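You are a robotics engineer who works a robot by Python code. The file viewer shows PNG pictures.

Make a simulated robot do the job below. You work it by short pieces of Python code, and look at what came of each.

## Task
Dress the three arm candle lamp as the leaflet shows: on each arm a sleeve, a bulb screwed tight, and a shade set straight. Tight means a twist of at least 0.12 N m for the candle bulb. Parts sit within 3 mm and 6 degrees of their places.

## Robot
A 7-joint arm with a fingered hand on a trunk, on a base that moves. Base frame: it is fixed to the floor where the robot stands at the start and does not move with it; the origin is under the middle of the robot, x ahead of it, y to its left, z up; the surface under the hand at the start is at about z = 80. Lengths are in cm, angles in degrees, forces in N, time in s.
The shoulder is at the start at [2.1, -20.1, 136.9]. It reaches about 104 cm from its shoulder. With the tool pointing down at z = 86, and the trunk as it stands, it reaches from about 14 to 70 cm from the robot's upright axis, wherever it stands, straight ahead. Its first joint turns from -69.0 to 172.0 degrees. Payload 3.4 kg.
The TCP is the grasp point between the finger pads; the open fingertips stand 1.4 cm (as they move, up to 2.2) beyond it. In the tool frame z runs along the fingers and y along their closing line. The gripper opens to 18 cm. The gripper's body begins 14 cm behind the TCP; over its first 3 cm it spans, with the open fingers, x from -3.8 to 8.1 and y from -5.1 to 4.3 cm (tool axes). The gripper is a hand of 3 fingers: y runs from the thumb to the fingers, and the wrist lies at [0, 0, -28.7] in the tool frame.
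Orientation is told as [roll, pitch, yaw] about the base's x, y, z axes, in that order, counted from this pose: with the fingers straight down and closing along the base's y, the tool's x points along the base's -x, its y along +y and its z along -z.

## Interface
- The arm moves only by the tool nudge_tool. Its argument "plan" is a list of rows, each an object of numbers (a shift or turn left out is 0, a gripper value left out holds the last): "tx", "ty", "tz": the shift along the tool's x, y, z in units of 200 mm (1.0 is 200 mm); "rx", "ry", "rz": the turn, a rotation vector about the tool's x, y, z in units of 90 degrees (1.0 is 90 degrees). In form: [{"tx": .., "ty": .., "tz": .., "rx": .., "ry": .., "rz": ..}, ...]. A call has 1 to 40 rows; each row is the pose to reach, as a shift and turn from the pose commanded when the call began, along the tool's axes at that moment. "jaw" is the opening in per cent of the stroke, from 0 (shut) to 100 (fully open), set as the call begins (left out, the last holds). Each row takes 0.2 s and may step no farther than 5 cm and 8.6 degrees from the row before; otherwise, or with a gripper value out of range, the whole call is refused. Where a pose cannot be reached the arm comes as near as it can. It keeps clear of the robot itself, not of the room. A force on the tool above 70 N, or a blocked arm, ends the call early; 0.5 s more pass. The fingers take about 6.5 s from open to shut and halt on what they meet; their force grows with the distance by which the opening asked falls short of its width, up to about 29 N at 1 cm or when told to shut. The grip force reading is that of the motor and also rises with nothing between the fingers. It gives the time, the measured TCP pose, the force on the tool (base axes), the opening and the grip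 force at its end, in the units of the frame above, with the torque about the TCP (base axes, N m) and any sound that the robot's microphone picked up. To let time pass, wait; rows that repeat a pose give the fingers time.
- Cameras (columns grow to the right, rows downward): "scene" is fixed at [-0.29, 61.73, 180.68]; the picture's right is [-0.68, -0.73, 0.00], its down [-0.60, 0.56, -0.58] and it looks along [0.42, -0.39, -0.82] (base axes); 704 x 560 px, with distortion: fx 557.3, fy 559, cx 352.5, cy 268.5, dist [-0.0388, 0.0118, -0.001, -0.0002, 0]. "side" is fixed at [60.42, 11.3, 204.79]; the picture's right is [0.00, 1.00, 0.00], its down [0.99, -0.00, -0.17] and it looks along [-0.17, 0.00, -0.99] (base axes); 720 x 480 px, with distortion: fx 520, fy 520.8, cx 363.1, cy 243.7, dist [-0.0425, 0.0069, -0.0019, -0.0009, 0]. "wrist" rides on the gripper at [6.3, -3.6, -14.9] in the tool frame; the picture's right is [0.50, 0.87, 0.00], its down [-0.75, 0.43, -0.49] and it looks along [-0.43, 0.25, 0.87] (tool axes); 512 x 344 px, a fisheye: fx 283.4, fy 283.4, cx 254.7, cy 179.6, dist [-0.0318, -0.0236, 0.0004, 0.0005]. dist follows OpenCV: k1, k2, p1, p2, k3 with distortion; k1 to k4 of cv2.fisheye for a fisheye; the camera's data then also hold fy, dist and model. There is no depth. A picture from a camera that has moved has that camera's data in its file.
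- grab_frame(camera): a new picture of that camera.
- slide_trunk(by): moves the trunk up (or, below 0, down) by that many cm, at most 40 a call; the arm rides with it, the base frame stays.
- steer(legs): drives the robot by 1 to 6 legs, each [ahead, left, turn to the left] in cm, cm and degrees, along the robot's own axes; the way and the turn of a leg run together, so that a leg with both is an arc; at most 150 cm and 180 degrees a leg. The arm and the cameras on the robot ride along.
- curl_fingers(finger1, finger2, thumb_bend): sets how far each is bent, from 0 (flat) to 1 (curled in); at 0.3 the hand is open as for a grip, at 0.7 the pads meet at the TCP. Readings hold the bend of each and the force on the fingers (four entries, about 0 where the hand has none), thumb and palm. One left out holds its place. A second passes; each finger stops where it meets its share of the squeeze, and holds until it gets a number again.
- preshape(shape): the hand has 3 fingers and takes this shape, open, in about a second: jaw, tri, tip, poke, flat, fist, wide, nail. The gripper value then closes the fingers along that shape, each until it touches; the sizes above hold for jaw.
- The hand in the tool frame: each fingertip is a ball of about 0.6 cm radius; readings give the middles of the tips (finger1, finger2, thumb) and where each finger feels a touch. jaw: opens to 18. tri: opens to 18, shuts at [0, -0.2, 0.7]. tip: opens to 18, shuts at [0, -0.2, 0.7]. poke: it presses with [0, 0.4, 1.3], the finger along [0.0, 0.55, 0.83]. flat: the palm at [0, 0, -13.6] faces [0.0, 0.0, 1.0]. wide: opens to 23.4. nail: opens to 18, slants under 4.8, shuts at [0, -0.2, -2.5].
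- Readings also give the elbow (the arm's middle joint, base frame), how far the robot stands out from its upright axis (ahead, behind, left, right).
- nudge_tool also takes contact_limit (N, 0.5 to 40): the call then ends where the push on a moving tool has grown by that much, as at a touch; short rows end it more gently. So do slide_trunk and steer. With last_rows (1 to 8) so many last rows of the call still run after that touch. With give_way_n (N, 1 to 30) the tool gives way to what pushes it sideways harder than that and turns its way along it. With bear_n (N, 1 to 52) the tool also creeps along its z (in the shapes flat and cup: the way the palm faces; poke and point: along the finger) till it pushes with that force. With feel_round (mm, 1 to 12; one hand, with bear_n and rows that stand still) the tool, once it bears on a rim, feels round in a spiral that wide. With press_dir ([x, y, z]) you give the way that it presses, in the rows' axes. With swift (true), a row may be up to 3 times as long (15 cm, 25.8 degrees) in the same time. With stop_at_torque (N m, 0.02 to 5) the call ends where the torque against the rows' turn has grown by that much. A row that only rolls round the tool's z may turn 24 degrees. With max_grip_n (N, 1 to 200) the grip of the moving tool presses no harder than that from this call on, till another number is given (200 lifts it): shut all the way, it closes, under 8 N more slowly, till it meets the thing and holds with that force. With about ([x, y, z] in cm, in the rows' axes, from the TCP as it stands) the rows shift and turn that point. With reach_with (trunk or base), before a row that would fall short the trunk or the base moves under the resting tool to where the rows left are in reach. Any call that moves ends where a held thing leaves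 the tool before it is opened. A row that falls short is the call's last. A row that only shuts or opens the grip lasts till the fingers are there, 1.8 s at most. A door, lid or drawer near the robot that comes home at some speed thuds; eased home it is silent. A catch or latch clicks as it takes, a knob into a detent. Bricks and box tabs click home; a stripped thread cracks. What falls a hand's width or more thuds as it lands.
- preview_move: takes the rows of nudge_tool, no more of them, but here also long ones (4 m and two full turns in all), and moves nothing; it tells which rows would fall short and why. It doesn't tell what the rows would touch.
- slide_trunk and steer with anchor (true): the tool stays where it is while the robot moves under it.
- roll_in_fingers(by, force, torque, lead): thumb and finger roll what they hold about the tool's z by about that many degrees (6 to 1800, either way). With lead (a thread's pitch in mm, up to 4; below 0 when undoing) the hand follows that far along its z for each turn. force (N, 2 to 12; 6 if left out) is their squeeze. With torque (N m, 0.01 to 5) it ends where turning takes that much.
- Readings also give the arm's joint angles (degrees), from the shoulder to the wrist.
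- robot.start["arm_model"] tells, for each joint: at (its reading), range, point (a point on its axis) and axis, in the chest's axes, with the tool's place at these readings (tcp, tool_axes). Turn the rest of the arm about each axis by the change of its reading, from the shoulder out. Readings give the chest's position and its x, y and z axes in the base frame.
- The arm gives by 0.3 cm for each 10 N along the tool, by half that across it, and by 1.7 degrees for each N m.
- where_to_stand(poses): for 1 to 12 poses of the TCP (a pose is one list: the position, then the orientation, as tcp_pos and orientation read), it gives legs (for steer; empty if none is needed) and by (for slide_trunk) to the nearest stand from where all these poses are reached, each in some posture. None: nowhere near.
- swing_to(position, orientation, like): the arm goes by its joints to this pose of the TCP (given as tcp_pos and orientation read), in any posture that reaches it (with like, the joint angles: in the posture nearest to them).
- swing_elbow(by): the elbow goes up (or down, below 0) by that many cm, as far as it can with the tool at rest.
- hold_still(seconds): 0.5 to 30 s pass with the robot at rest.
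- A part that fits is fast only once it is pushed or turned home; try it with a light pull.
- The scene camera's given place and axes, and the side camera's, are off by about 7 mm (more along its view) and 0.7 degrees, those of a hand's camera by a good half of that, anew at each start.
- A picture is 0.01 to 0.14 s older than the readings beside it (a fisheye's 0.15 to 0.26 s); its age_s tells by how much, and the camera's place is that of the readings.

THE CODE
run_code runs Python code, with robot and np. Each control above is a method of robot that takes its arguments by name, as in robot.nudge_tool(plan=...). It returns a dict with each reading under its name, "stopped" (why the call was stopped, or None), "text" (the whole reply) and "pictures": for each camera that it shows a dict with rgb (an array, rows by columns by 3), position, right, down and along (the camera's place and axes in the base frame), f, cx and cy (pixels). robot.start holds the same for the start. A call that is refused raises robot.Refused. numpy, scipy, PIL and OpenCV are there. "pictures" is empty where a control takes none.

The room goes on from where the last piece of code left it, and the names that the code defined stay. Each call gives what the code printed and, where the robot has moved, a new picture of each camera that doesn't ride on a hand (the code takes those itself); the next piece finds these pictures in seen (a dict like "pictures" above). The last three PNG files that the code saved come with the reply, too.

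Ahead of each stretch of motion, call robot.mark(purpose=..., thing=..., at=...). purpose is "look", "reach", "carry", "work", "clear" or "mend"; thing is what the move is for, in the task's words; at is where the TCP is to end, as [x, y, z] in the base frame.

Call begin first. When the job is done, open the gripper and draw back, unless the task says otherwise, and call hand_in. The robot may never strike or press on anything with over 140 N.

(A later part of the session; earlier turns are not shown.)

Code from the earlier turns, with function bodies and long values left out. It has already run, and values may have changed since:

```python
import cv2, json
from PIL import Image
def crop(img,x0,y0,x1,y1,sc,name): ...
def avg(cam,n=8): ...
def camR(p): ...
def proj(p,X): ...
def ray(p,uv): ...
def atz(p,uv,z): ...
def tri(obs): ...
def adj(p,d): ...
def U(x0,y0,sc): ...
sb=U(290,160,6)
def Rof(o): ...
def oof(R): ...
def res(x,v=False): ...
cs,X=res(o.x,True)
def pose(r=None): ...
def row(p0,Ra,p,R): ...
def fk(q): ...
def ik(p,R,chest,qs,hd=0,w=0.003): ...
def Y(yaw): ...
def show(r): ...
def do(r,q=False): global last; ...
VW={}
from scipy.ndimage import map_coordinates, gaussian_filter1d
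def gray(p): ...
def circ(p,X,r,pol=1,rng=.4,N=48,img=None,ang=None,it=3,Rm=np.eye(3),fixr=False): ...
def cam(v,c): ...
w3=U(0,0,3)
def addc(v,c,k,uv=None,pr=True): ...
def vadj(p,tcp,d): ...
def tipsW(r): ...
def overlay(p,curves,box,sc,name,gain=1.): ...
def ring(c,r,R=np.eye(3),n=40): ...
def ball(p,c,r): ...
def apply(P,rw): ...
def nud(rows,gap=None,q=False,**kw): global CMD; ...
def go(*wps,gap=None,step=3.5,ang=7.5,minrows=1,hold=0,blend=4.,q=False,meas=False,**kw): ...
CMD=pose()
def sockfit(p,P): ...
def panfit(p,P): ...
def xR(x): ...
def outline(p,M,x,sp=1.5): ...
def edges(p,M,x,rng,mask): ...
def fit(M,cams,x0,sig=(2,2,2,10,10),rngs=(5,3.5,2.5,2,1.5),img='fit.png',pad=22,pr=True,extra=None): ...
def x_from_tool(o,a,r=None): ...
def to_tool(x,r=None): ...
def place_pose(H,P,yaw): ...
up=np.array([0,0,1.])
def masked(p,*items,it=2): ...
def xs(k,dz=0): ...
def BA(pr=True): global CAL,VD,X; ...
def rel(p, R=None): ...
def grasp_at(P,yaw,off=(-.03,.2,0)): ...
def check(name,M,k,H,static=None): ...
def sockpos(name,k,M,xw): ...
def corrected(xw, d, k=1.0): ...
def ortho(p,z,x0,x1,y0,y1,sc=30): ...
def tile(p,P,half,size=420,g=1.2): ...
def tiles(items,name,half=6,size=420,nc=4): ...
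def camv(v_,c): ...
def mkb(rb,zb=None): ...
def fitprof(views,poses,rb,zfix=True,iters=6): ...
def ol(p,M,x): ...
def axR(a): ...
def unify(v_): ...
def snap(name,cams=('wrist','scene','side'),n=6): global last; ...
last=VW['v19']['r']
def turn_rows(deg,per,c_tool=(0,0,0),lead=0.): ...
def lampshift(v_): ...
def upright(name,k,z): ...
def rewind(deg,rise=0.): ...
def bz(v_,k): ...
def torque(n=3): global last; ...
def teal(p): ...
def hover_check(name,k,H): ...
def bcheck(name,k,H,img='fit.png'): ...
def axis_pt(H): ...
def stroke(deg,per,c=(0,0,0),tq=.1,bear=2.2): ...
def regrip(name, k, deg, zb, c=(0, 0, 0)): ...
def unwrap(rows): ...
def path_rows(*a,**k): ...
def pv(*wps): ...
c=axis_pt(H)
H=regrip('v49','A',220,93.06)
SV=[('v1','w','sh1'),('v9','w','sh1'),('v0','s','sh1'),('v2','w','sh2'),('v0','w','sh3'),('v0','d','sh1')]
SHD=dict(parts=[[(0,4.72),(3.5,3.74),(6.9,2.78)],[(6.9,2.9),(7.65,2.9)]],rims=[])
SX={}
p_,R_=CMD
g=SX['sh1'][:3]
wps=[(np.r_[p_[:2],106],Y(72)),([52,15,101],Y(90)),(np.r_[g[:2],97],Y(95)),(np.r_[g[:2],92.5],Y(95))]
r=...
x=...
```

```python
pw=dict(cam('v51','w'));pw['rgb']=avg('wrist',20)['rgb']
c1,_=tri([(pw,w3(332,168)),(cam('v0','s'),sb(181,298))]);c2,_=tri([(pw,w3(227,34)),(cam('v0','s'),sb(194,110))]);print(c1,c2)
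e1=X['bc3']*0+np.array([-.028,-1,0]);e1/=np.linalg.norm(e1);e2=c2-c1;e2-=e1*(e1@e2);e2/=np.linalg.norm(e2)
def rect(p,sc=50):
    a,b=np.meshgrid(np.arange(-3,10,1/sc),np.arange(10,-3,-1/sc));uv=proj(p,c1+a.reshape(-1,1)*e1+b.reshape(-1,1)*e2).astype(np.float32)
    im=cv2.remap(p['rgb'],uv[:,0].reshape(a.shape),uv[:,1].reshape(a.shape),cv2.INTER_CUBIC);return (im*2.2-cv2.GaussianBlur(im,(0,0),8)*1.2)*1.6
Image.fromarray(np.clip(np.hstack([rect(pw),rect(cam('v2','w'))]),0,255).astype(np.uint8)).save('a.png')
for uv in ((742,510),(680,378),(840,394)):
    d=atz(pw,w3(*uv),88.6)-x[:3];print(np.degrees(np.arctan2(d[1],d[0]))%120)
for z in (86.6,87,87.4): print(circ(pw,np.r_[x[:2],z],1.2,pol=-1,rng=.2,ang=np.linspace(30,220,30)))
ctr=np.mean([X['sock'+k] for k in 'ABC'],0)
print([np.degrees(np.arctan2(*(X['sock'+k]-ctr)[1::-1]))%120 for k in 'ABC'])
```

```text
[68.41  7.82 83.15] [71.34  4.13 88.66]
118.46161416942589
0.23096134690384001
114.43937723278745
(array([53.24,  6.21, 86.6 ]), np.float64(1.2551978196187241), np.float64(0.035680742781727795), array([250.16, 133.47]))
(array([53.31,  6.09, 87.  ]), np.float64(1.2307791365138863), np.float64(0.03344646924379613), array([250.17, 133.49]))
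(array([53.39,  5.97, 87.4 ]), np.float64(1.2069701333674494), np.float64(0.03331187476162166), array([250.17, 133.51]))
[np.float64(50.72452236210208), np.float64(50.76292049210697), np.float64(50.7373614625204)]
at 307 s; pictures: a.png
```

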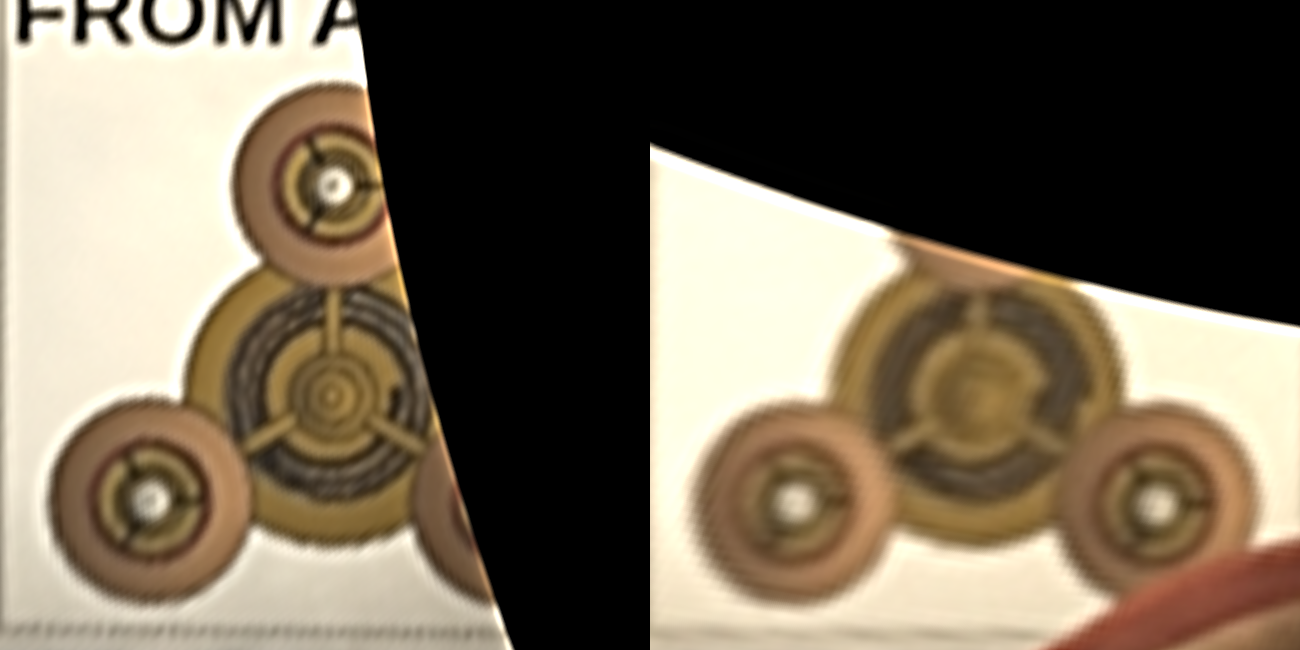

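```python
g=grasp_at(x[:3]+7.78*up,95,off=(0,0,0))
go(g,gap=6.6,minrows=6,q=True)
nud([{}],gap=0,max_grip_n=7.5)
SHD=dict(parts=SHD['parts'],rims=[(7.65,2.55)])
v=snap('v52',('wrist','scene'))
x0_=fit(SHD,[cam('v51','w')],x,sig=(1,1,.5,10,10),img=None)
x=fit(SHD,[cam('v52','w')],x,sig=(1,1,.5,10,10));H=to_tool(x);print(H[0],H[1]*57.3)
```

```text
{'stopped': None, 'clock': 309.7, 'tcp_pos': [53.33, 6.16, 89.56], 'orientation': [0.0, 0.1, 94.8], 'wrist_force': [0.4, 1.1, 1.2], 'moment': [0.01, -0.02, 0.01], 'finger_gap': 5.25, 'grasp_force': 7.3, 'finger forces': [5.7, 6.1, 0.1, 0.0, 6.2, 0.0], 'fingertips': [[2.85, 1.61, 0.74], [-2.75, 1.72, 0.66], [0.05, -3.26, 0.69]], 'joint angles': [58.6, 70.3, -81.4, 112.4, -108.5, 74.8, 49.1], 'elbow': [35.56, -22.86, 129.2]}
{'mean force': [-0.32, 0.01, 0.52], 'touch': [[2.52, 1.47, 0.78], [-2.43, 1.37, 0.81], [0.0, -2.87, 0.77]], "joints allow a turn about the tool's z of": [120.0, -220.0]}
fit [53.47  6.01 82.83  1.28 -3.53] sd [0.05 0.03 0.06 0.34 0.23] med 0.24 [283]
fit [53.24  6.01 81.85 -0.48  1.42] sd [0.04 0.02 0.04 0.32 0.21] med 0.13 [307]
[0.09 0.03 7.72] [ -1.37   0.41 -57.28]
at 310 s; pictures: scene, side, fit.png
```

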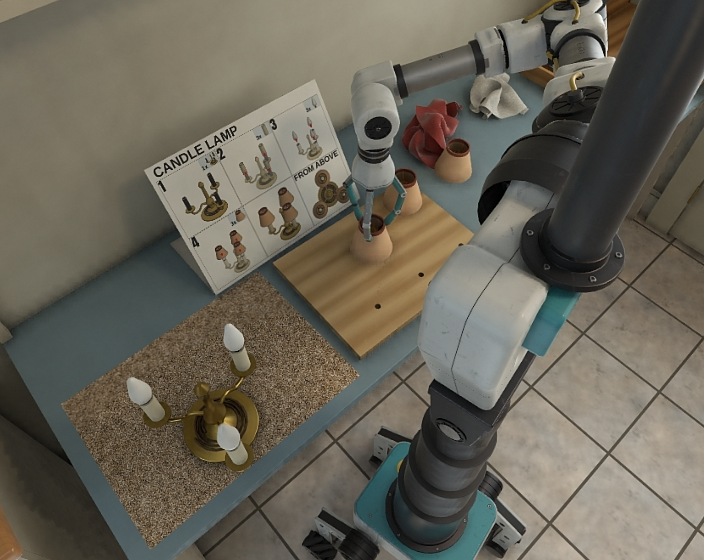

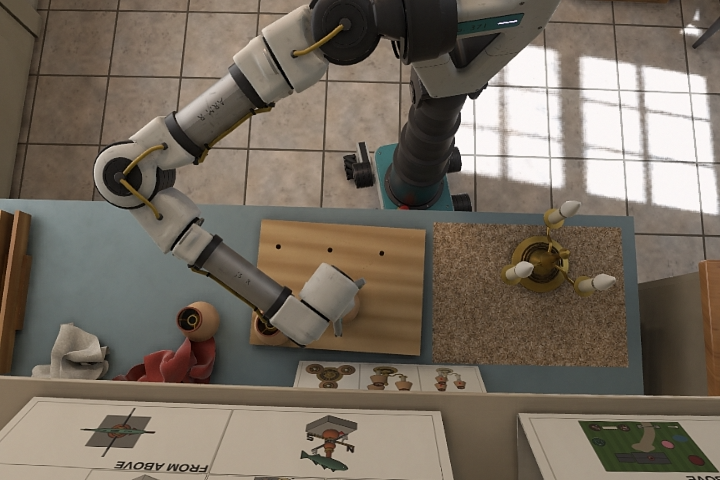

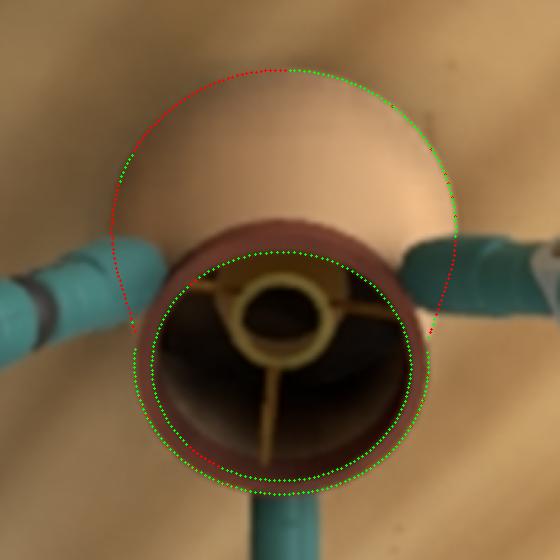

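```python
robot.mark(purpose='carry',thing='shade',at=[49.6,62.4,102.7])
H=(np.array([0.02,0.02,7.75]),np.array([0,0,-1.]))
pB,RB=place_pose(H,np.r_[X['sockB'][:2],102.6],58)
p_,R_=CMD
wps=[(np.r_[p_[:2],96],Y(95)),([52,32,112.5],Y(75)),(np.r_[pB[:2],112.7],RB),(pB,RB)]
r=pv(*wps,(pB-9*up,RB));assert 'every row' in r['text']
go(*wps,blend=4,step=3.5)
v=snap('v53')
SHD=dict(parts=[[(0,4.72),(3.5,3.74),(6.9,2.78)],[(6.9,2.87),(7.65,2.87)]],rims=[])
xw=fit(SHD,[cam('v53','w')],x_from_tool(*H),sig=(1,1,.1,10,10),rngs=(3,2,1.5),img=None);Hn=to_tool(xw);print(Hn[0],Hn[1]*57.3)
xsn=fit(SHD,[cam('v53','s')],xw,sig=(1,1,.05,10,10),rngs=(3,2,1.5),img=None)
fit(SHD,[cam('v53','w'),cam('v53','s')],xw,sig=(1,1,.5,10,10),rngs=(3,2,1.5));print(X['sockB'])
crop(v['w']['rgb'],0,0,512,344,2,'w.png')
```

```text
every row is in reach

{'stopped': None, 'clock': 315.5, 'tcp_pos': [49.73, 62.46, 110.25], 'orientation': [0.0, -0.1, 58.2], 'wrist_force': [0.8, 0.7, -0.1], 'moment': [0.0, -0.01, -0.02], 'finger_gap': 5.25, 'grasp_force': 7.2, 'finger forces': [6.6, 6.4, 0.0, 0.1, 7.3, 0.0], 'fingertips': [[2.85, 1.61, 0.74], [-2.85, 1.57, 0.69], [0.05, -3.26, 0.69]], 'joint angles': [86.9, -12.3, -82.0, 64.6, -96.9, 96.4, 118.1], 'elbow': [50.44, 26.73, 135.59]}
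{'touch': [[2.49, 1.26, 0.8], [-2.57, 1.33, 0.79], [0.03, -2.9, 0.8]], "joints allow a turn about the tool's z of": [50.0, -290.0]}
fit [ 49.71  62.3  102.53   0.18   2.25] sd [0.02 0.02 0.07 0.22 0.6 ] med 0.09 [199]
[ 0.16 -0.06  7.71] [ -2.13   1.01 -57.25]
fit [ 49.47  62.42 102.54   3.08  -0.2 ] sd [0.09 0.04 0.05 1.43 0.81] med 0.16 [109]
fit [ 49.7   62.31 102.38   0.35   3.31] sd [0.02 0.02 0.05 0.24 0.47] med 0.14 [196, 104]
[49.62 62.39 94.51]
at 316 s; pictures: scene, side, fit.png, w.png
```

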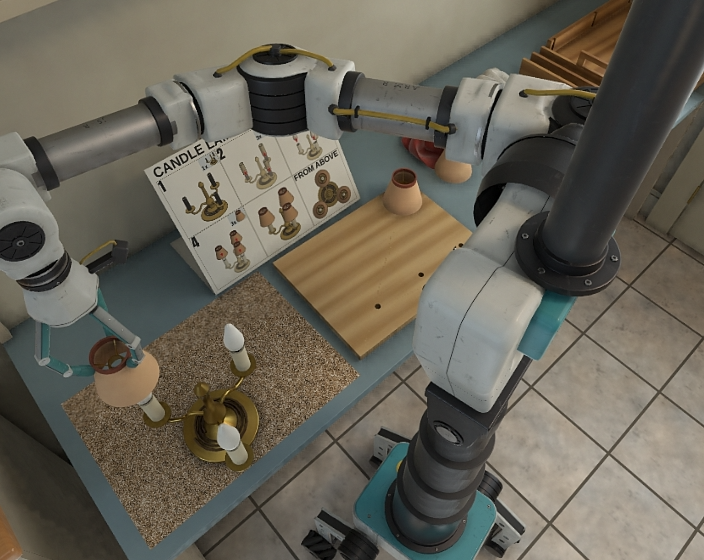

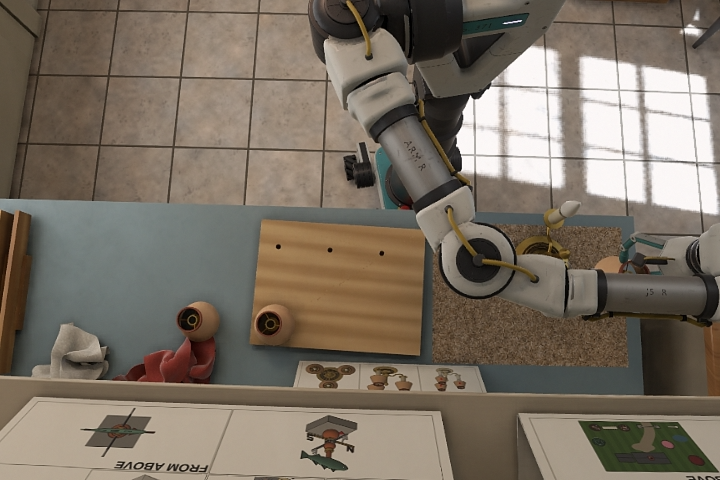

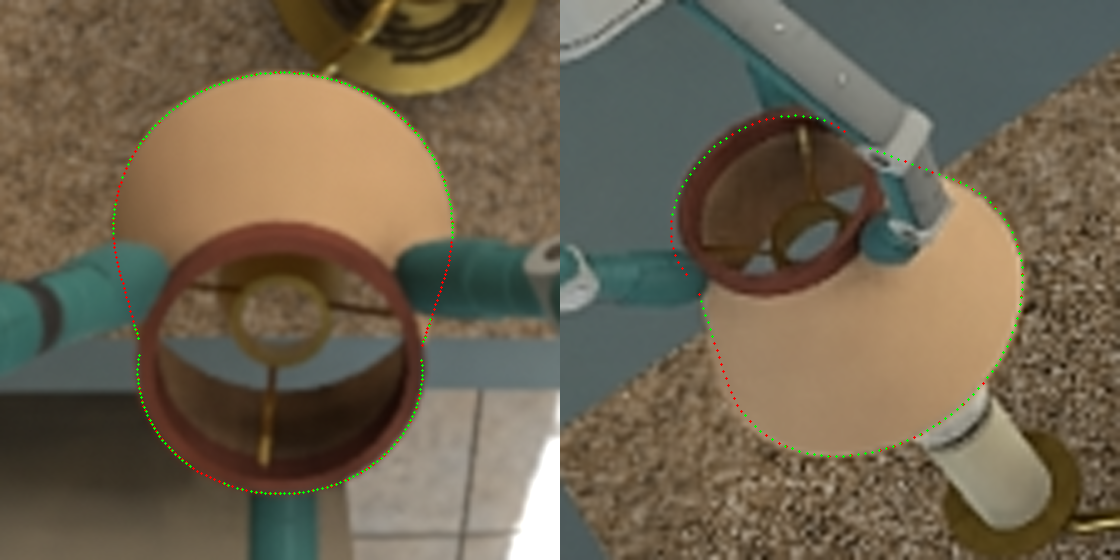

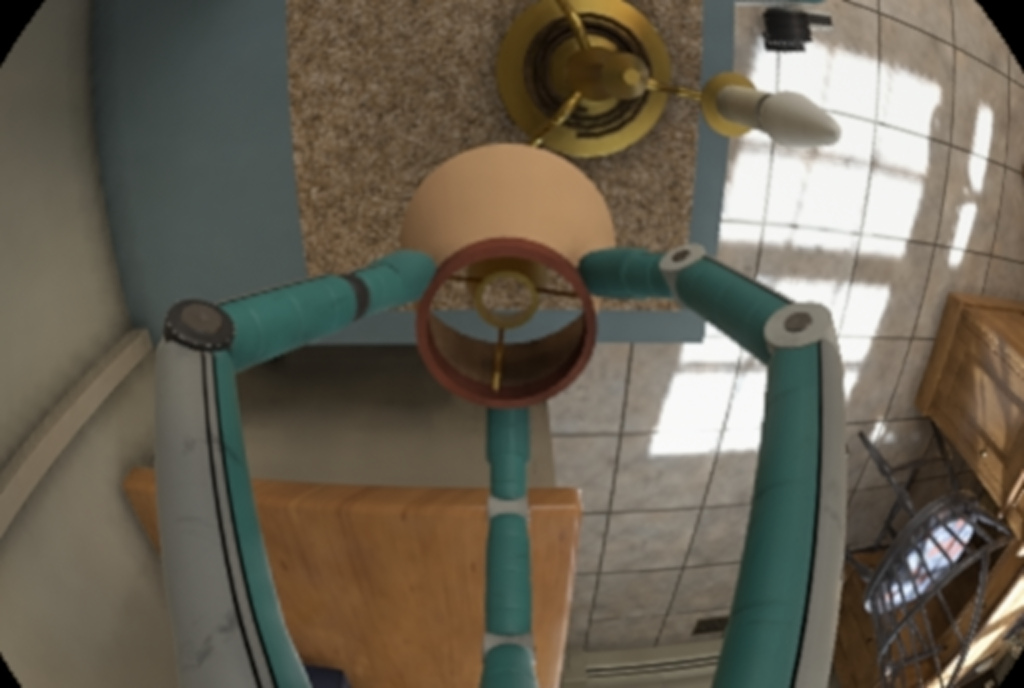

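```python
p_,R_=CMD;p_=p_+[-.05,-.02,0]
go((p_-1*up,R_),(p_-9.2*up,R_),step=.42,blend=.3,contact_limit=2.5)
v=snap('v54',('wrist','scene'))
xw=fit(SHD,[cam('v54','w')],x_from_tool(*H),sig=(1,1,.1,10,10),rngs=(3,2,1.5),img=None);Hn=to_tool(xw);print(Hn[0],Hn[1]*57.3)
fit(SHD,[cam('v54','w'),cam('v54','s')],xw,sig=(1,1,.5,10,10),rngs=(3,2,1.5));lampshift('v54')
```

```text
{'stopped': "stopped in row 21: the force on the tool changed by as much as was asked; the commanded pose now lies on the row's line, as far along as the tool got", 'clock': 320.3, 'tcp_pos': [49.44, 62.37, 102.78], 'orientation': [0.0, -0.2, 58.2], 'wrist_force': [-0.5, 0.8, 0.5], 'moment': [0.03, -0.05, 0.0], 'finger_gap': 5.25, 'grasp_force': 7.4, 'finger forces': [7.1, 7.0, 0.0, 0.0, 7.6, 0.0], 'fingertips': [[2.85, 1.61, 0.74], [-2.85, 1.57, 0.69], [0.05, -3.26, 0.69]], 'joint angles': [81.3, -11.9, -86.5, 64.4, -100.4, 90.8, 117.8], 'elbow': [50.01, 26.58, 131.66]}
{'touch': [[2.45, 1.36, 0.69], [-2.39, 1.39, 0.8], [0.02, -2.88, 0.81]], "joints allow a turn about the tool's z of": [50.0, -290.0], 'stopped in row 21': "the force on the tool changed by as much as was asked; the commanded pose now lies on the row's line, as far along as the tool got"}
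CMD reset
fit [49.44 62.25 95.01  0.31  2.37] sd [0.02 0.02 0.08 0.26 0.67] med 0.11 [194]
[ 0.17 -0.03  7.71] [ -2.37   0.95 -57.24]
fit [49.44 62.26 95.08  0.36  1.77] sd [0.02 0.02 0.06 0.25 0.55] med 0.16 [188, 92]
lamp base px shift [0.17 0.18] pans [array([-0.05,  0.01]), array([-0.13, -0.04]), array([ 0.01, -0.01])]
at 320 s; pictures: scene, side, fit.png
```

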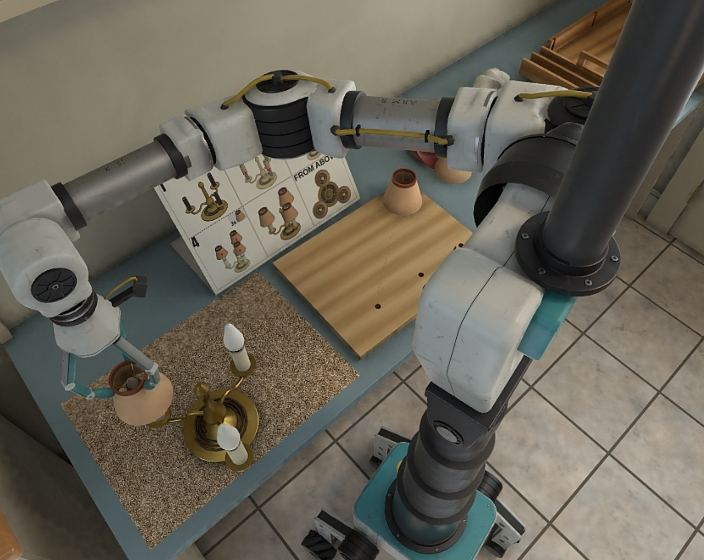

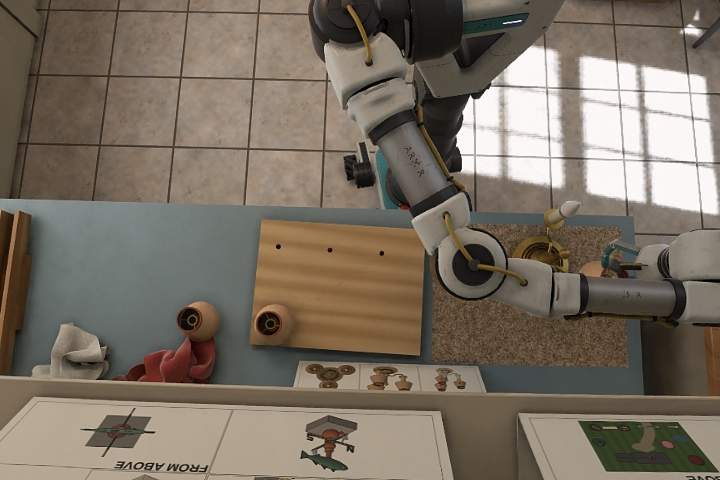

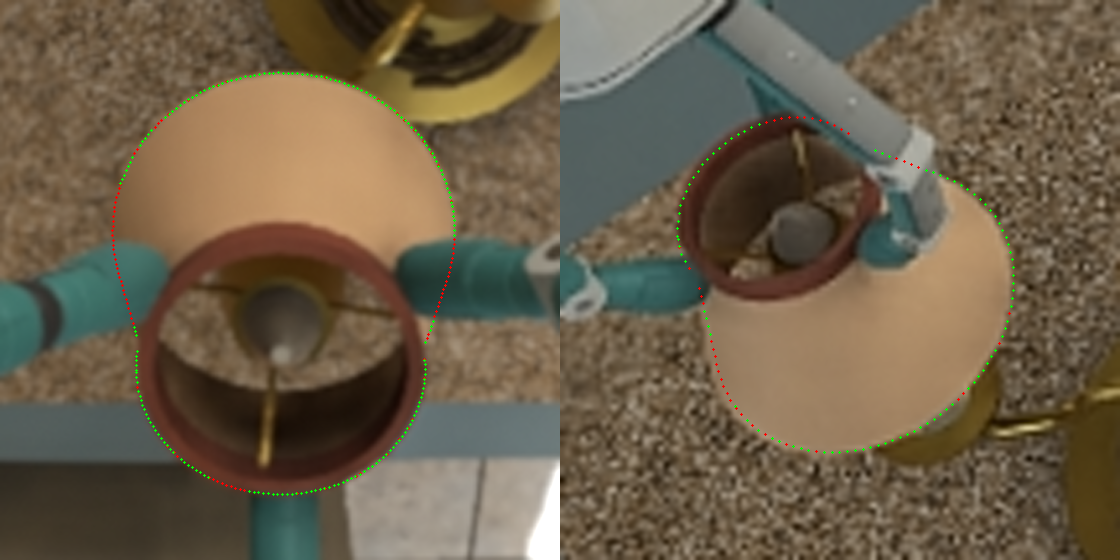

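```python
robot.mark(purpose='work',thing='shade',at=[49.6,62.4,102.6])
nud([{}]*6,bear_n=5)
v=snap('v55',('wrist','scene'))
for n_ in ('v54','v55'): fit(SHD,[cam(n_,'s')],np.r_[X['sockB'][:2],95,0,0],sig=(.02,.02,1,.01,.01),rngs=(3,2,1.5),img=None)
fit(SHD,[cam('v55','w'),cam('v55','s')],xw,sig=(1,1,.5,10,10),rngs=(3,2,1.5));lampshift('v55')
```

```text
{'stopped': None, 'clock': 321.6, 'tcp_pos': [49.61, 62.41, 102.76], 'orientation': [0.0, -0.2, 58.2], 'wrist_force': [-0.9, 2.4, 4.8], 'moment': [0.06, -0.03, 0.04], 'finger_gap': 5.28, 'grasp_force': 7.6, 'finger forces': [7.5, 8.0, 0.0, 0.0, 8.1, 0.0], 'fingertips': [[2.85, 1.61, 0.74], [-2.85, 1.57, 0.69], [0.05, -3.26, 0.69]], 'joint angles': [81.2, -11.8, -86.6, 64.5, -100.5, 90.7, 117.7], 'elbow': [50.04, 26.84, 131.67]}
{'mean force': [-0.53, 1.31, 3.41], 'touch': [[2.49, 1.33, 0.66], [-2.6, 1.41, 0.83], [-0.09, -2.96, 0.8]], "joints allow a turn about the tool's z of": [50.0, -290.0]}
CMD reset
fit [49.61 62.39 94.81  0.    0.  ] sd [0.02 0.02 0.08 0.01 0.01] med 0.3 [103]
fit [49.61 62.39 94.81  0.    0.  ] sd [0.02 0.02 0.08 0.01 0.01] med 0.29 [103]
fit [49.54 62.31 94.94  0.48  3.03] sd [0.02 0.02 0.06 0.26 0.61] med 0.17 [184, 97]
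lamp base px shift [0.2  0.21] pans [array([-0.04,  0.01]), array([-0.08, -0.04]), array([ 0., -0.])]
at 322 s; pictures: scene, side, fit.png
```

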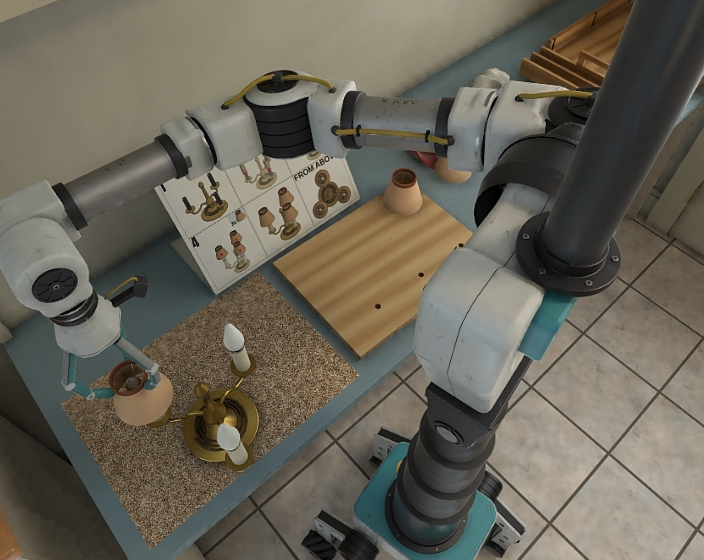

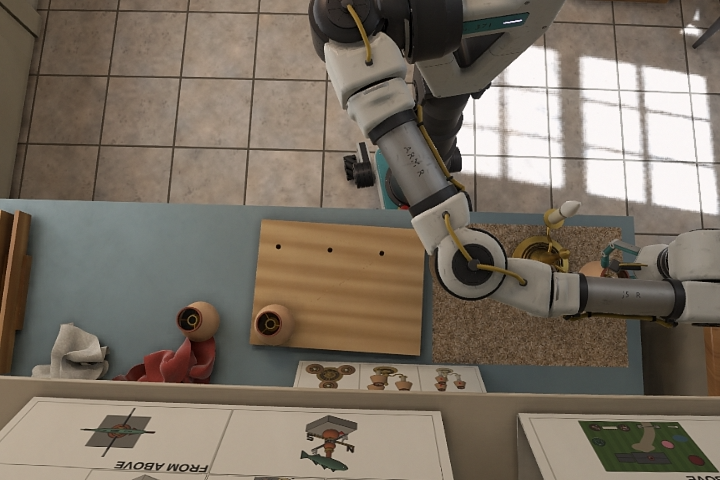

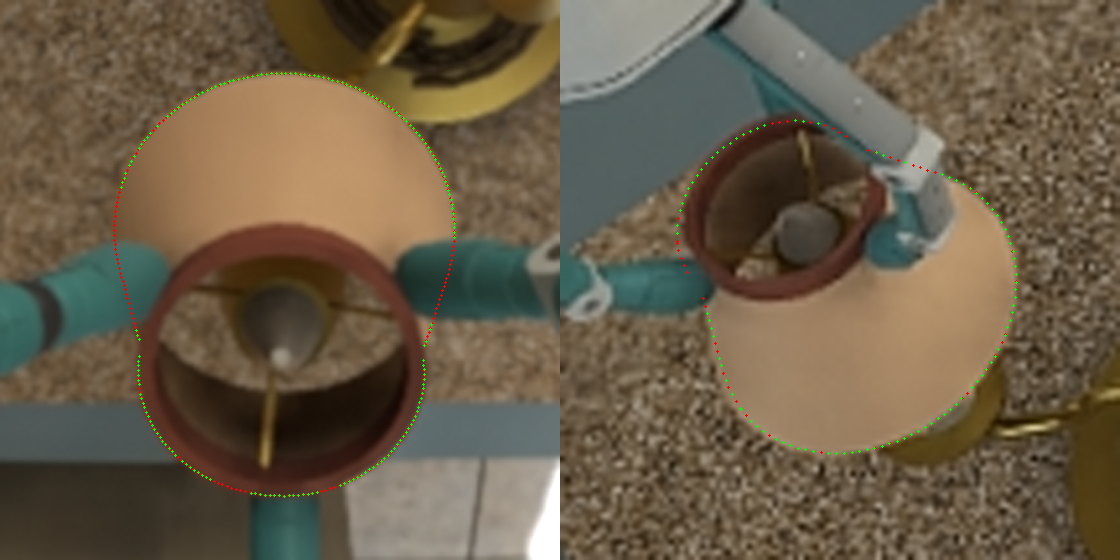

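```python
robot.mark(purpose='clear',thing='shade',at=[49.6,62.4,108])
nud([dict(tz=-.12/20)]*5,gap=7.8,q=True)
snap('v56',('wrist','scene'));fit(SHD,[cam('v56','w'),cam('v56','s')],xw,sig=(1,1,.5,10,10),rngs=(4,3,2,1.5),img=None)
p_,R_=CMD;g=SX['sh2'][:3]
wps=[(np.r_[p_[:2],108.5],Y(60)),([53,30,107],Y(75)),(np.r_[g[:2],98],Y(95)),(np.r_[g[:2],92.3],Y(95))]
r=pv(*wps,(np.r_[g[:2],89.5],Y(95)),(np.r_[g[:2],97],Y(95)),([42,30,112.5],Y(95)),([33.8,56.4,112.5],Y(95)),([33.8,56.4,102],Y(95)));assert 'every row' in r['text']
robot.mark(purpose='reach',thing='shade',at=[57.9,-9.2,89.5])
go(*wps,blend=3,step=4.2)
v=snap('v57')
x=fit(SHD,[cam('v57','w')],SX['sh2'],sig=(1,1,.1,.01,.01));print(to_tool(x),CMD[0]-pose()[0])
fit(SHD,[cam('v57','s'),cam('v57','d')],np.r_[X['sockB'][:2],95,0,0],sig=(1,1,1,10,10),rngs=(3,2,1.5),img='a.png');print(X['sockB'])
def spokes(p,x):
    a=np.arange(0,120,1.);R=xR(x);sc=[]
    im=p['rgb'];f=(im[...,0]+im[...,1])/2-im[...,2]*1.6
    for t in a:
        P=np.concatenate([np.c_[np.linspace(1.55,2.2,8)*np.cos(np.radians(t+k)),np.linspace(1.55,2.2,8)*np.sin(np.radians(t+k)),np.linspace(5.5,6.6,8)] for k in (0,120,240)])
        uv=proj(p,x[:3]+P@R.T);sc.append(map_coordinates(f,[uv[:,1],uv[:,0]],order=1).mean())
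    return a[np.argmax(sc)]
print('spokes',spokes(cam('v57','w'),x),spokes(cam('v51','w'),np.array([53.31,6.07,81.9,0,0])))
```

```text
fit [49.59 62.32 95.05  0.34  1.91] sd [0.02 0.02 0.06 0.25 0.58] med 0.21 [199, 107]
every row is in reach

{'stopped': None, 'clock': 328.7, 'tcp_pos': [57.55, -9.35, 92.35], 'orientation': [0.1, 0.2, 94.5], 'wrist_force': [-0.1, 0.0, 0.5], 'moment': [0.01, -0.01, 0.01], 'finger_gap': 7.72, 'grasp_force': 0.1, 'finger forces': [0.0, 0.0, 0.0, 0.0, 0.1, 0.0], 'fingertips': [[3.87, 2.19, 0.68], [-3.88, 2.26, 0.71], [-0.06, -4.52, 0.69]], 'joint angles': [63.5, 83.8, -84.5, 99.9, -97.3, 70.0, 22.8], 'elbow': [29.2, -26.87, 134.24]}
{"joints allow a turn about the tool's z of": [150.0, -190.0]}
fit [57.99 -9.07 81.9   0.    0.  ] sd [0.03 0.05 0.08 0.01 0.01] med 0.23 [161]
(array([-0.31, -0.49, 10.47]), array([ 0.,  0., -1.])) [ 0.37  0.2  -0.07]
fit [49.53 62.38 94.79  1.95 -0.03] sd [0.05 0.04 0.08 0.88 0.71] med 0.23 [117, 77]
[49.62 62.39 94.51]
spokes 80.0 116.0
at 329 s; pictures: scene, side, fit.png, a.png
```

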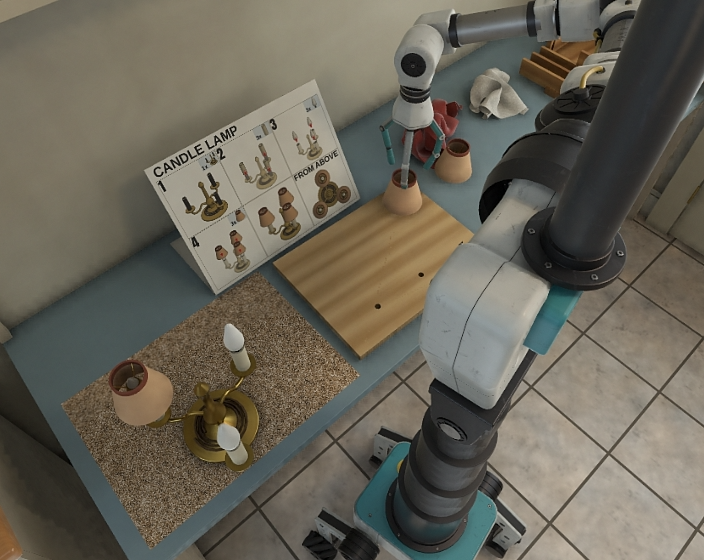

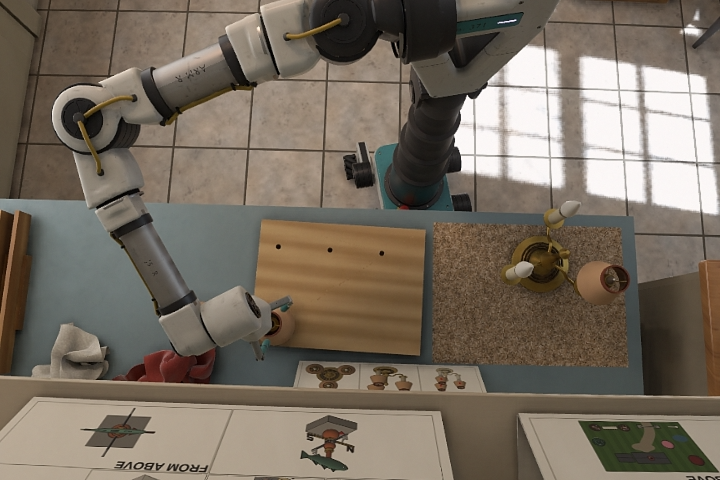

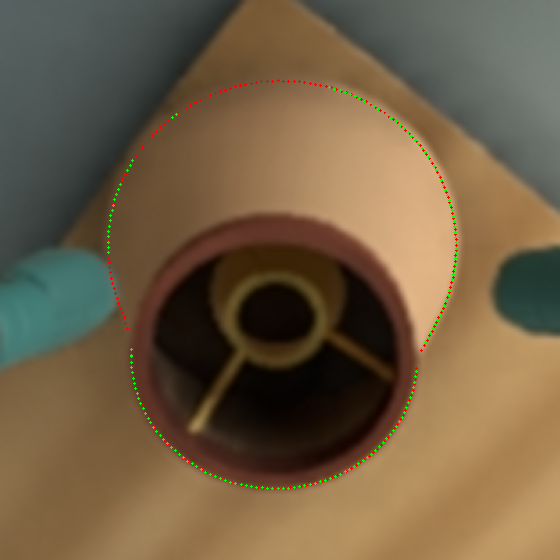

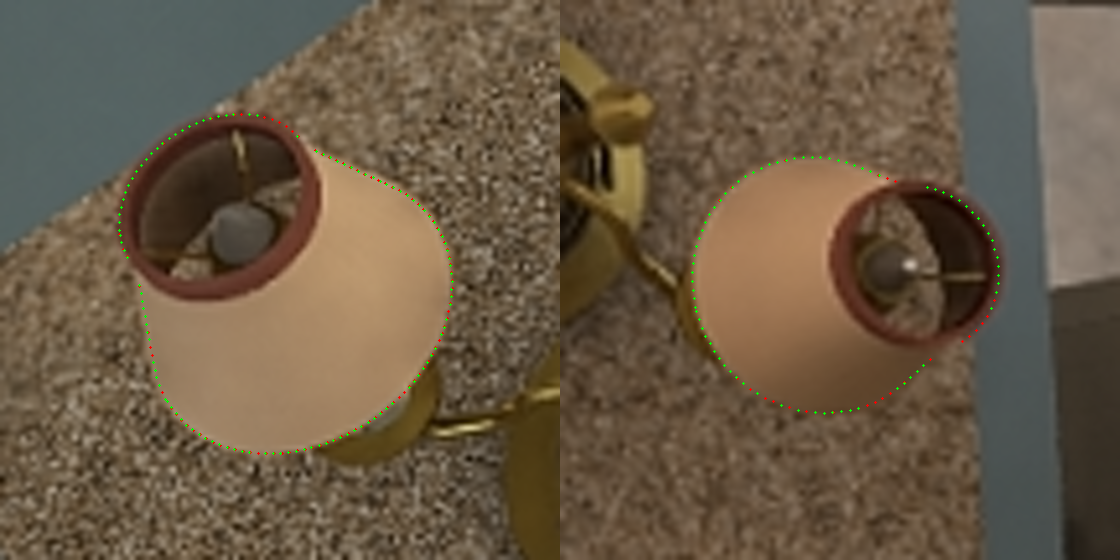

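```python
g=grasp_at(x[:3]+7.72*up,95,off=(0,0,0))
go((g[0]+1.5*up,g[1]),g,gap=6.7,minrows=7,blend=1,q=True)
nud([{}],gap=0,max_grip_n=7.5)
assert min(last['finger forces'][i] for i in (0,1,4))>2 and last['finger_gap']>4.8
v=snap('v58',('wrist',))
x=fit(SHD,[cam('v58','w')],x,sig=(1,1,.1,.01,.01),img='a.png');Hn=to_tool(x);print(Hn)
robot.mark(purpose='carry',thing='shade',at=[33.8,56.4,102.7])
H=(np.array([0.02,0.02,7.72]),np.array([0,0,-1.]))
pC,RC=place_pose(H,np.r_[X['sockC'][:2],102.6],95.5)
p_,R_=CMD
wps=[(np.r_[p_[:2],96],Y(95)),([42,28,112.5],Y(95)),(np.r_[pC[:2],112.7],RC),(pC,RC)]
go(*wps,blend=4,step=3.8)
def shade_check(name,k):
    snap(name)
    a=fit(SHD,[cam(name,'w')],x_from_tool(*H),sig=(1,1,.1,10,10),rngs=(3,2,1.5),img=None);Hn=to_tool(a);print(Hn[0],Hn[1]*57.3)
    b=fit(SHD,[cam(name,'s')],x_from_tool(*H),sig=(1,1,.02,.01,.01),rngs=(3,2,1.5),img=None)
    c=fit(SHD,[cam(name,'w'),cam(name,'s')],x_from_tool(*H),sig=(1,1,.2,.01,.01),rngs=(3,2,1.5));print('off',X['sock'+k][:2]-b[:2],X['sock'+k][:2]-c[:2]);return c
xw=shade_check('v59','C')
```

```text
{'stopped': None, 'clock': 331.7, 'tcp_pos': [58.08, -8.99, 89.57], 'orientation': [0.1, 0.2, 94.5], 'wrist_force': [-0.7, 0.8, 0.1], 'moment': [-0.03, -0.01, -0.01], 'finger_gap': 5.14, 'grasp_force': 7.5, 'finger forces': [6.0, 5.9, 0.1, 0.1, 6.8, 0.0], 'fingertips': [[2.78, 1.77, 0.64], [-2.76, 1.7, 0.65], [0.02, -3.05, 0.71]], 'joint angles': [67.3, 81.4, -92.0, 97.3, -97.5, 66.3, 23.2], 'elbow': [30.43, -26.27, 133.51]}
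{'mean force': [0.38, -0.02, 0.26], 'touch': [[2.34, 1.52, 0.78], [-2.51, 1.48, 0.76], [0.0, -2.69, 0.81]], "joints allow a turn about the tool's z of": [150.0, -190.0]}
fit [57.92 -9.1  82.07  0.    0.  ] sd [0.02 0.02 0.05 0.01 0.01] med 0.16 [163]
(array([0.07, 0.12, 7.51]), array([ 0.,  0., -1.]))
{'stopped': None, 'clock': 337.7, 'tcp_pos': [33.58, 56.45, 110.07], 'orientation': [0.4, 0.1, 95.0], 'wrist_force': [-1.5, 0.2, -0.6], 'moment': [0.02, -0.02, -0.01], 'finger_gap': 5.13, 'grasp_force': 7.9, 'finger forces': [6.0, 6.7, 0.0, 0.0, 6.8, 0.1], 'fingertips': [[2.72, 1.69, 0.73], [-2.76, 1.7, 0.65], [0.02, -3.05, 0.71]], 'joint angles': [88.8, -10.0, -85.9, 94.0, -90.8, 94.4, 108.9], 'elbow': [51.16, 25.75, 136.33]}
{'touch': [[2.44, 1.51, 0.91], [-2.44, 1.44, 0.88], [0.02, -2.68, 0.83]], "joints allow a turn about the tool's z of": [60.0, -280.0]}
fit [ 33.62  56.45 102.31  -1.49   0.34] sd [0.03 0.02 0.06 0.36 0.44] med 0.14 [188]
[-0.03  0.02  7.76] [ -0.37   1.78 -57.27]
fit [ 33.49  56.64 102.36   0.32   0.13] sd [0.03 0.03 0.02 0.01 0.01] med 0.18 [94]
fit [ 33.48  56.41 102.41   0.32   0.13] sd [0.02 0.02 0.03 0.01 0.01] med 0.29 [185, 57]
off [ 0.28 -0.26] [ 0.29 -0.03]
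at 338 s; pictures: scene, side, a.png, fit.png
```

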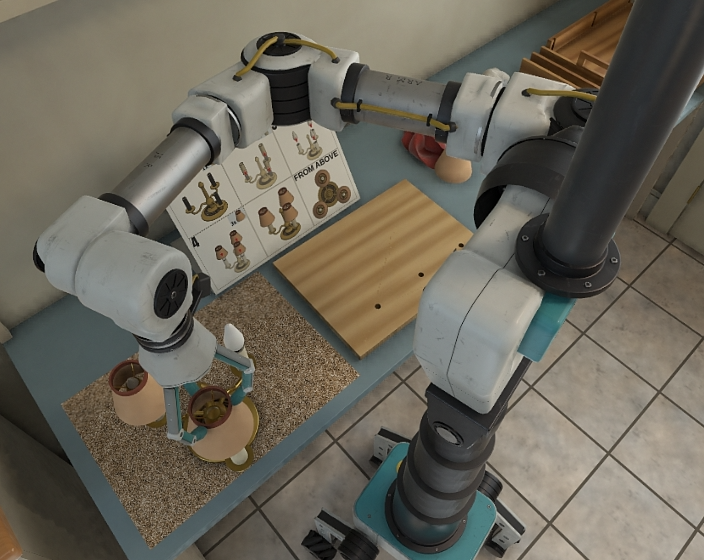

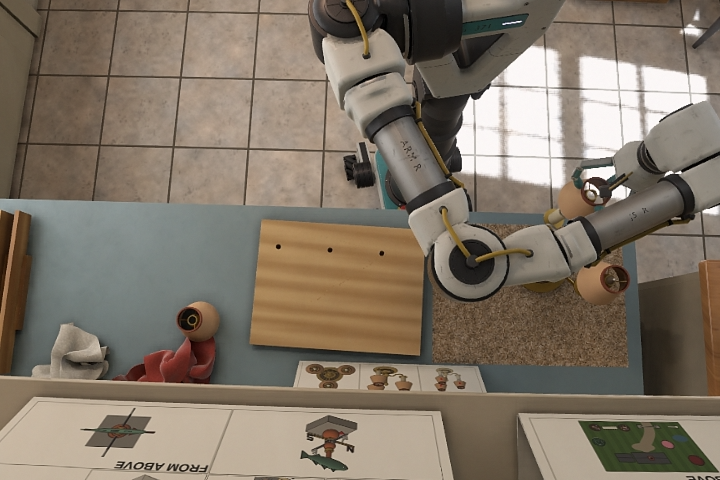

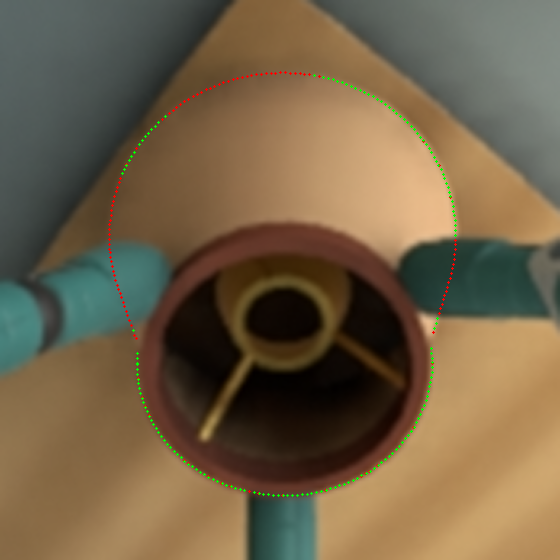

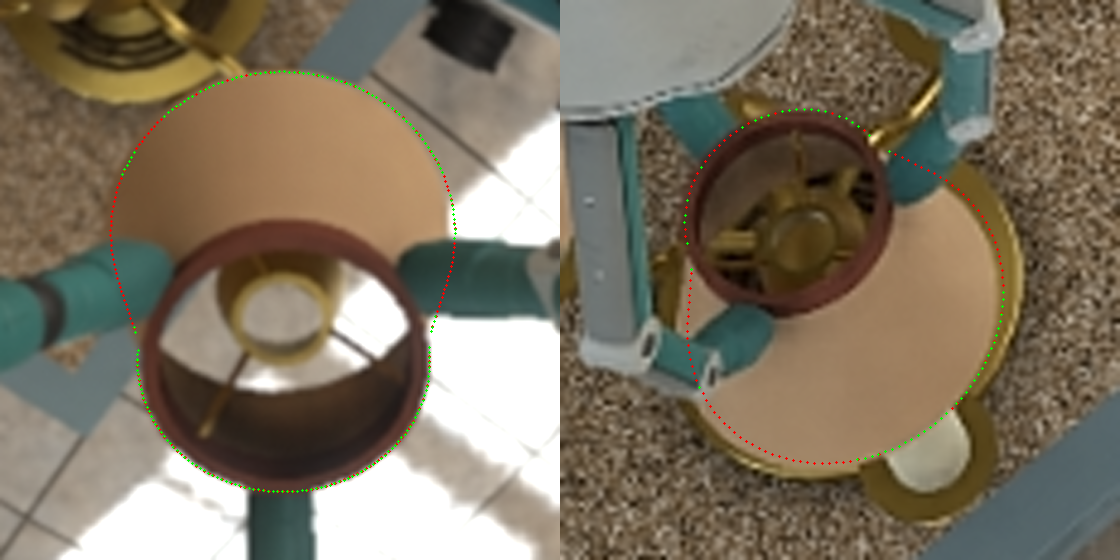

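```python
p_,R_=CMD;p_=p_+[.24,-.17,0]
go((p_-1.2*up,R_),(p_-8.4*up,R_),step=.42,blend=.3,contact_limit=4)
xw=shade_check('v60','C');lampshift('v60')
fit(SHD,[cam('v60','s')],np.r_[X['sockC'][:2],95,0,0],sig=(.02,.02,1,.01,.01),rngs=(3,2,1.5),img=None)
```

```text
{'stopped': "stopped in row 22: the force on the tool changed by as much as was asked; the commanded pose now lies on the row's line, as far along as the tool got", 'clock': 342.5, 'tcp_pos': [33.88, 56.39, 102.8], 'orientation': [0.2, 0.4, 95.0], 'wrist_force': [-1.3, -0.3, 0.5], 'moment': [-0.02, 0.03, -0.03], 'finger_gap': 5.15, 'grasp_force': 7.7, 'finger forces': [6.5, 6.9, 0.0, 0.1, 6.2, 0.1], 'fingertips': [[2.72, 1.69, 0.73], [-2.96, 1.7, 0.66], [0.03, -3.02, 0.68]], 'joint angles': [83.7, -9.7, -92.4, 93.4, -96.2, 89.5, 108.2], 'elbow': [50.83, 24.99, 132.34]}
{'touch': [[2.42, 1.51, 0.73], [-2.53, 1.45, 0.81], [0.03, -2.6, 0.74]], "joints allow a turn about the tool's z of": [60.0, -280.0], 'stopped in row 22': "the force on the tool changed by as much as was asked; the commanded pose now lies on the row's line, as far along as the tool got"}
CMD reset
fit [33.79 56.27 95.04 -1.08  1.32] sd [0.03 0.02 0.07 0.37 0.47] med 0.14 [196]
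[0.02 0.12 7.77] [ -0.98   1.16 -57.28]
fit [33.65 56.44 95.09  0.16  0.44] sd [0.04 0.04 0.02 0.01 0.01] med 0.24 [98]
fit [33.74 56.27 95.18  0.16  0.44] sd [0.02 0.02 0.03 0.01 0.01] med 0.3 [191, 78]
off [ 0.12 -0.06] [0.03 0.11]
lamp base px shift [ 0.33 -2.58] pans [array([ 0.02, -0.06]), array([-0.1 , -0.04]), array([-0.24,  0.09])]
fit [33.76 56.38 94.82 -0.    0.  ] sd [0.02 0.02 0.12 0.01 0.01] med 0.34 [100]
at 342 s; pictures: scene, side, fit.png
```

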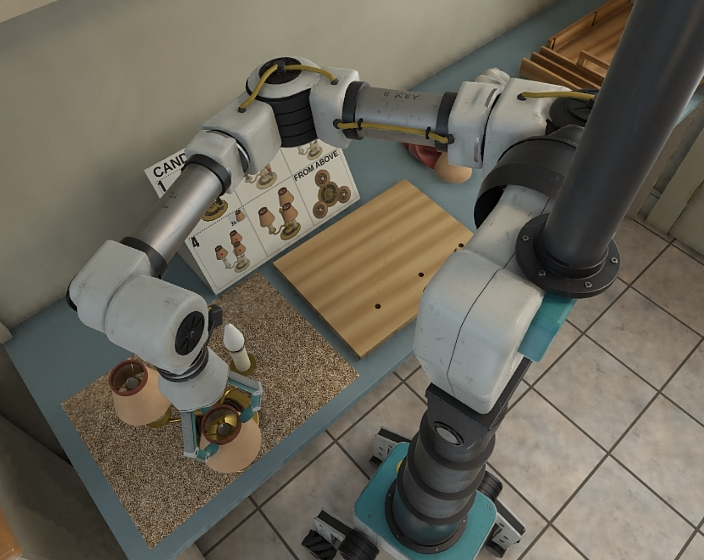

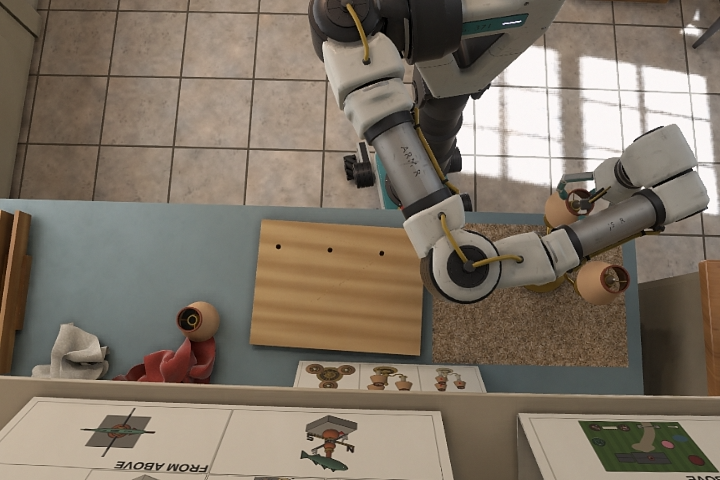

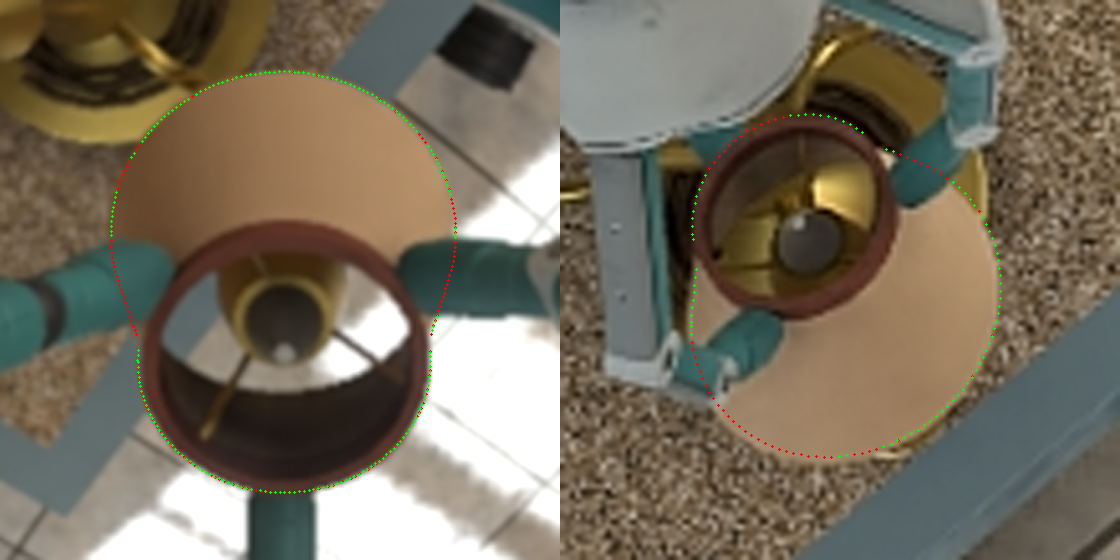

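```python
p_,R_=CMD;g=SX['sh3'][:3]
wps=[(np.r_[p_[:2],108.5],Y(95)),([45,25,107],Y(115)),(np.r_[g[:2],97],Y(148)),(np.r_[g[:2],91],Y(148))]
r=pv(*wps,(np.r_[g[:2],87.8],Y(148)),([54,-27,95],Y(148)),([48,20,111],Y(100)),([46.9,45.6,112],Y(80)),([46.9,45.6,102],Y(80)));assert 'every row' in r['text']
robot.mark(purpose='clear',thing='shade',at=[33.8,56.4,108])
nud([{}],gap=7.8,q=True)
robot.mark(purpose='reach',thing='shade',at=[57.1,-27.4,87.8])
go(*wps,blend=3,step=4.2)
v=snap('v61')
x=fit(SHD,[cam('v61','w')],SX['sh3'],sig=(1,1,.1,.01,.01),img=None);print(to_tool(x),CMD[0]-pose()[0]);print('spokes',spokes(cam('v61','w'),x))
fit(SHD,[cam('v61','s'),cam('v61','d')],np.r_[X['sockC'][:2],95,0,0],sig=(1,1,1,10,10),rngs=(3,2,1.5),img='a.png');print(X['sockC'])
overlay(cam('v61','w'),[ol(cam('v61','w'),SHD,x)],(0,0,512,344),3,'w.png');
```

```text
every row is in reach

{'stopped': None, 'clock': 350.2, 'tcp_pos': [57.55, -27.36, 90.77], 'orientation': [-0.1, 0.1, 148.2], 'wrist_force': [1.3, 0.6, 0.0], 'moment': [-0.02, -0.01, -0.01], 'finger_gap': 7.8, 'grasp_force': 0.1, 'finger forces': [0.0, 0.0, 0.0, 0.0, 0.1, 0.0], 'fingertips': [[3.92, 2.32, 0.68], [-4.07, 2.34, 0.74], [0.02, -4.46, 0.72]], 'joint angles': [68.1, 90.7, -94.8, 78.6, -84.3, 63.4, -61.5], 'elbow': [25.2, -28.05, 135.38]}
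{"joints allow a turn about the tool's z of": [230.0, -110.0]}
fit [ 56.98 -27.39  80.23  -0.     0.  ] sd [0.05 0.02 0.08 0.01 0.01] med 0.16 [140]
(array([-0.56,  0.37, 10.56]), array([ 0., -0., -1.])) [-0.49  0.    0.21]
spokes 29.0
fit [33.79 56.35 94.74 -1.18  1.76] sd [0.05 0.03 0.07 0.62 0.54] med 0.18 [122, 79]
[33.77 56.38 94.51]
at 350 s; pictures: scene, side, a.png, w.png
```

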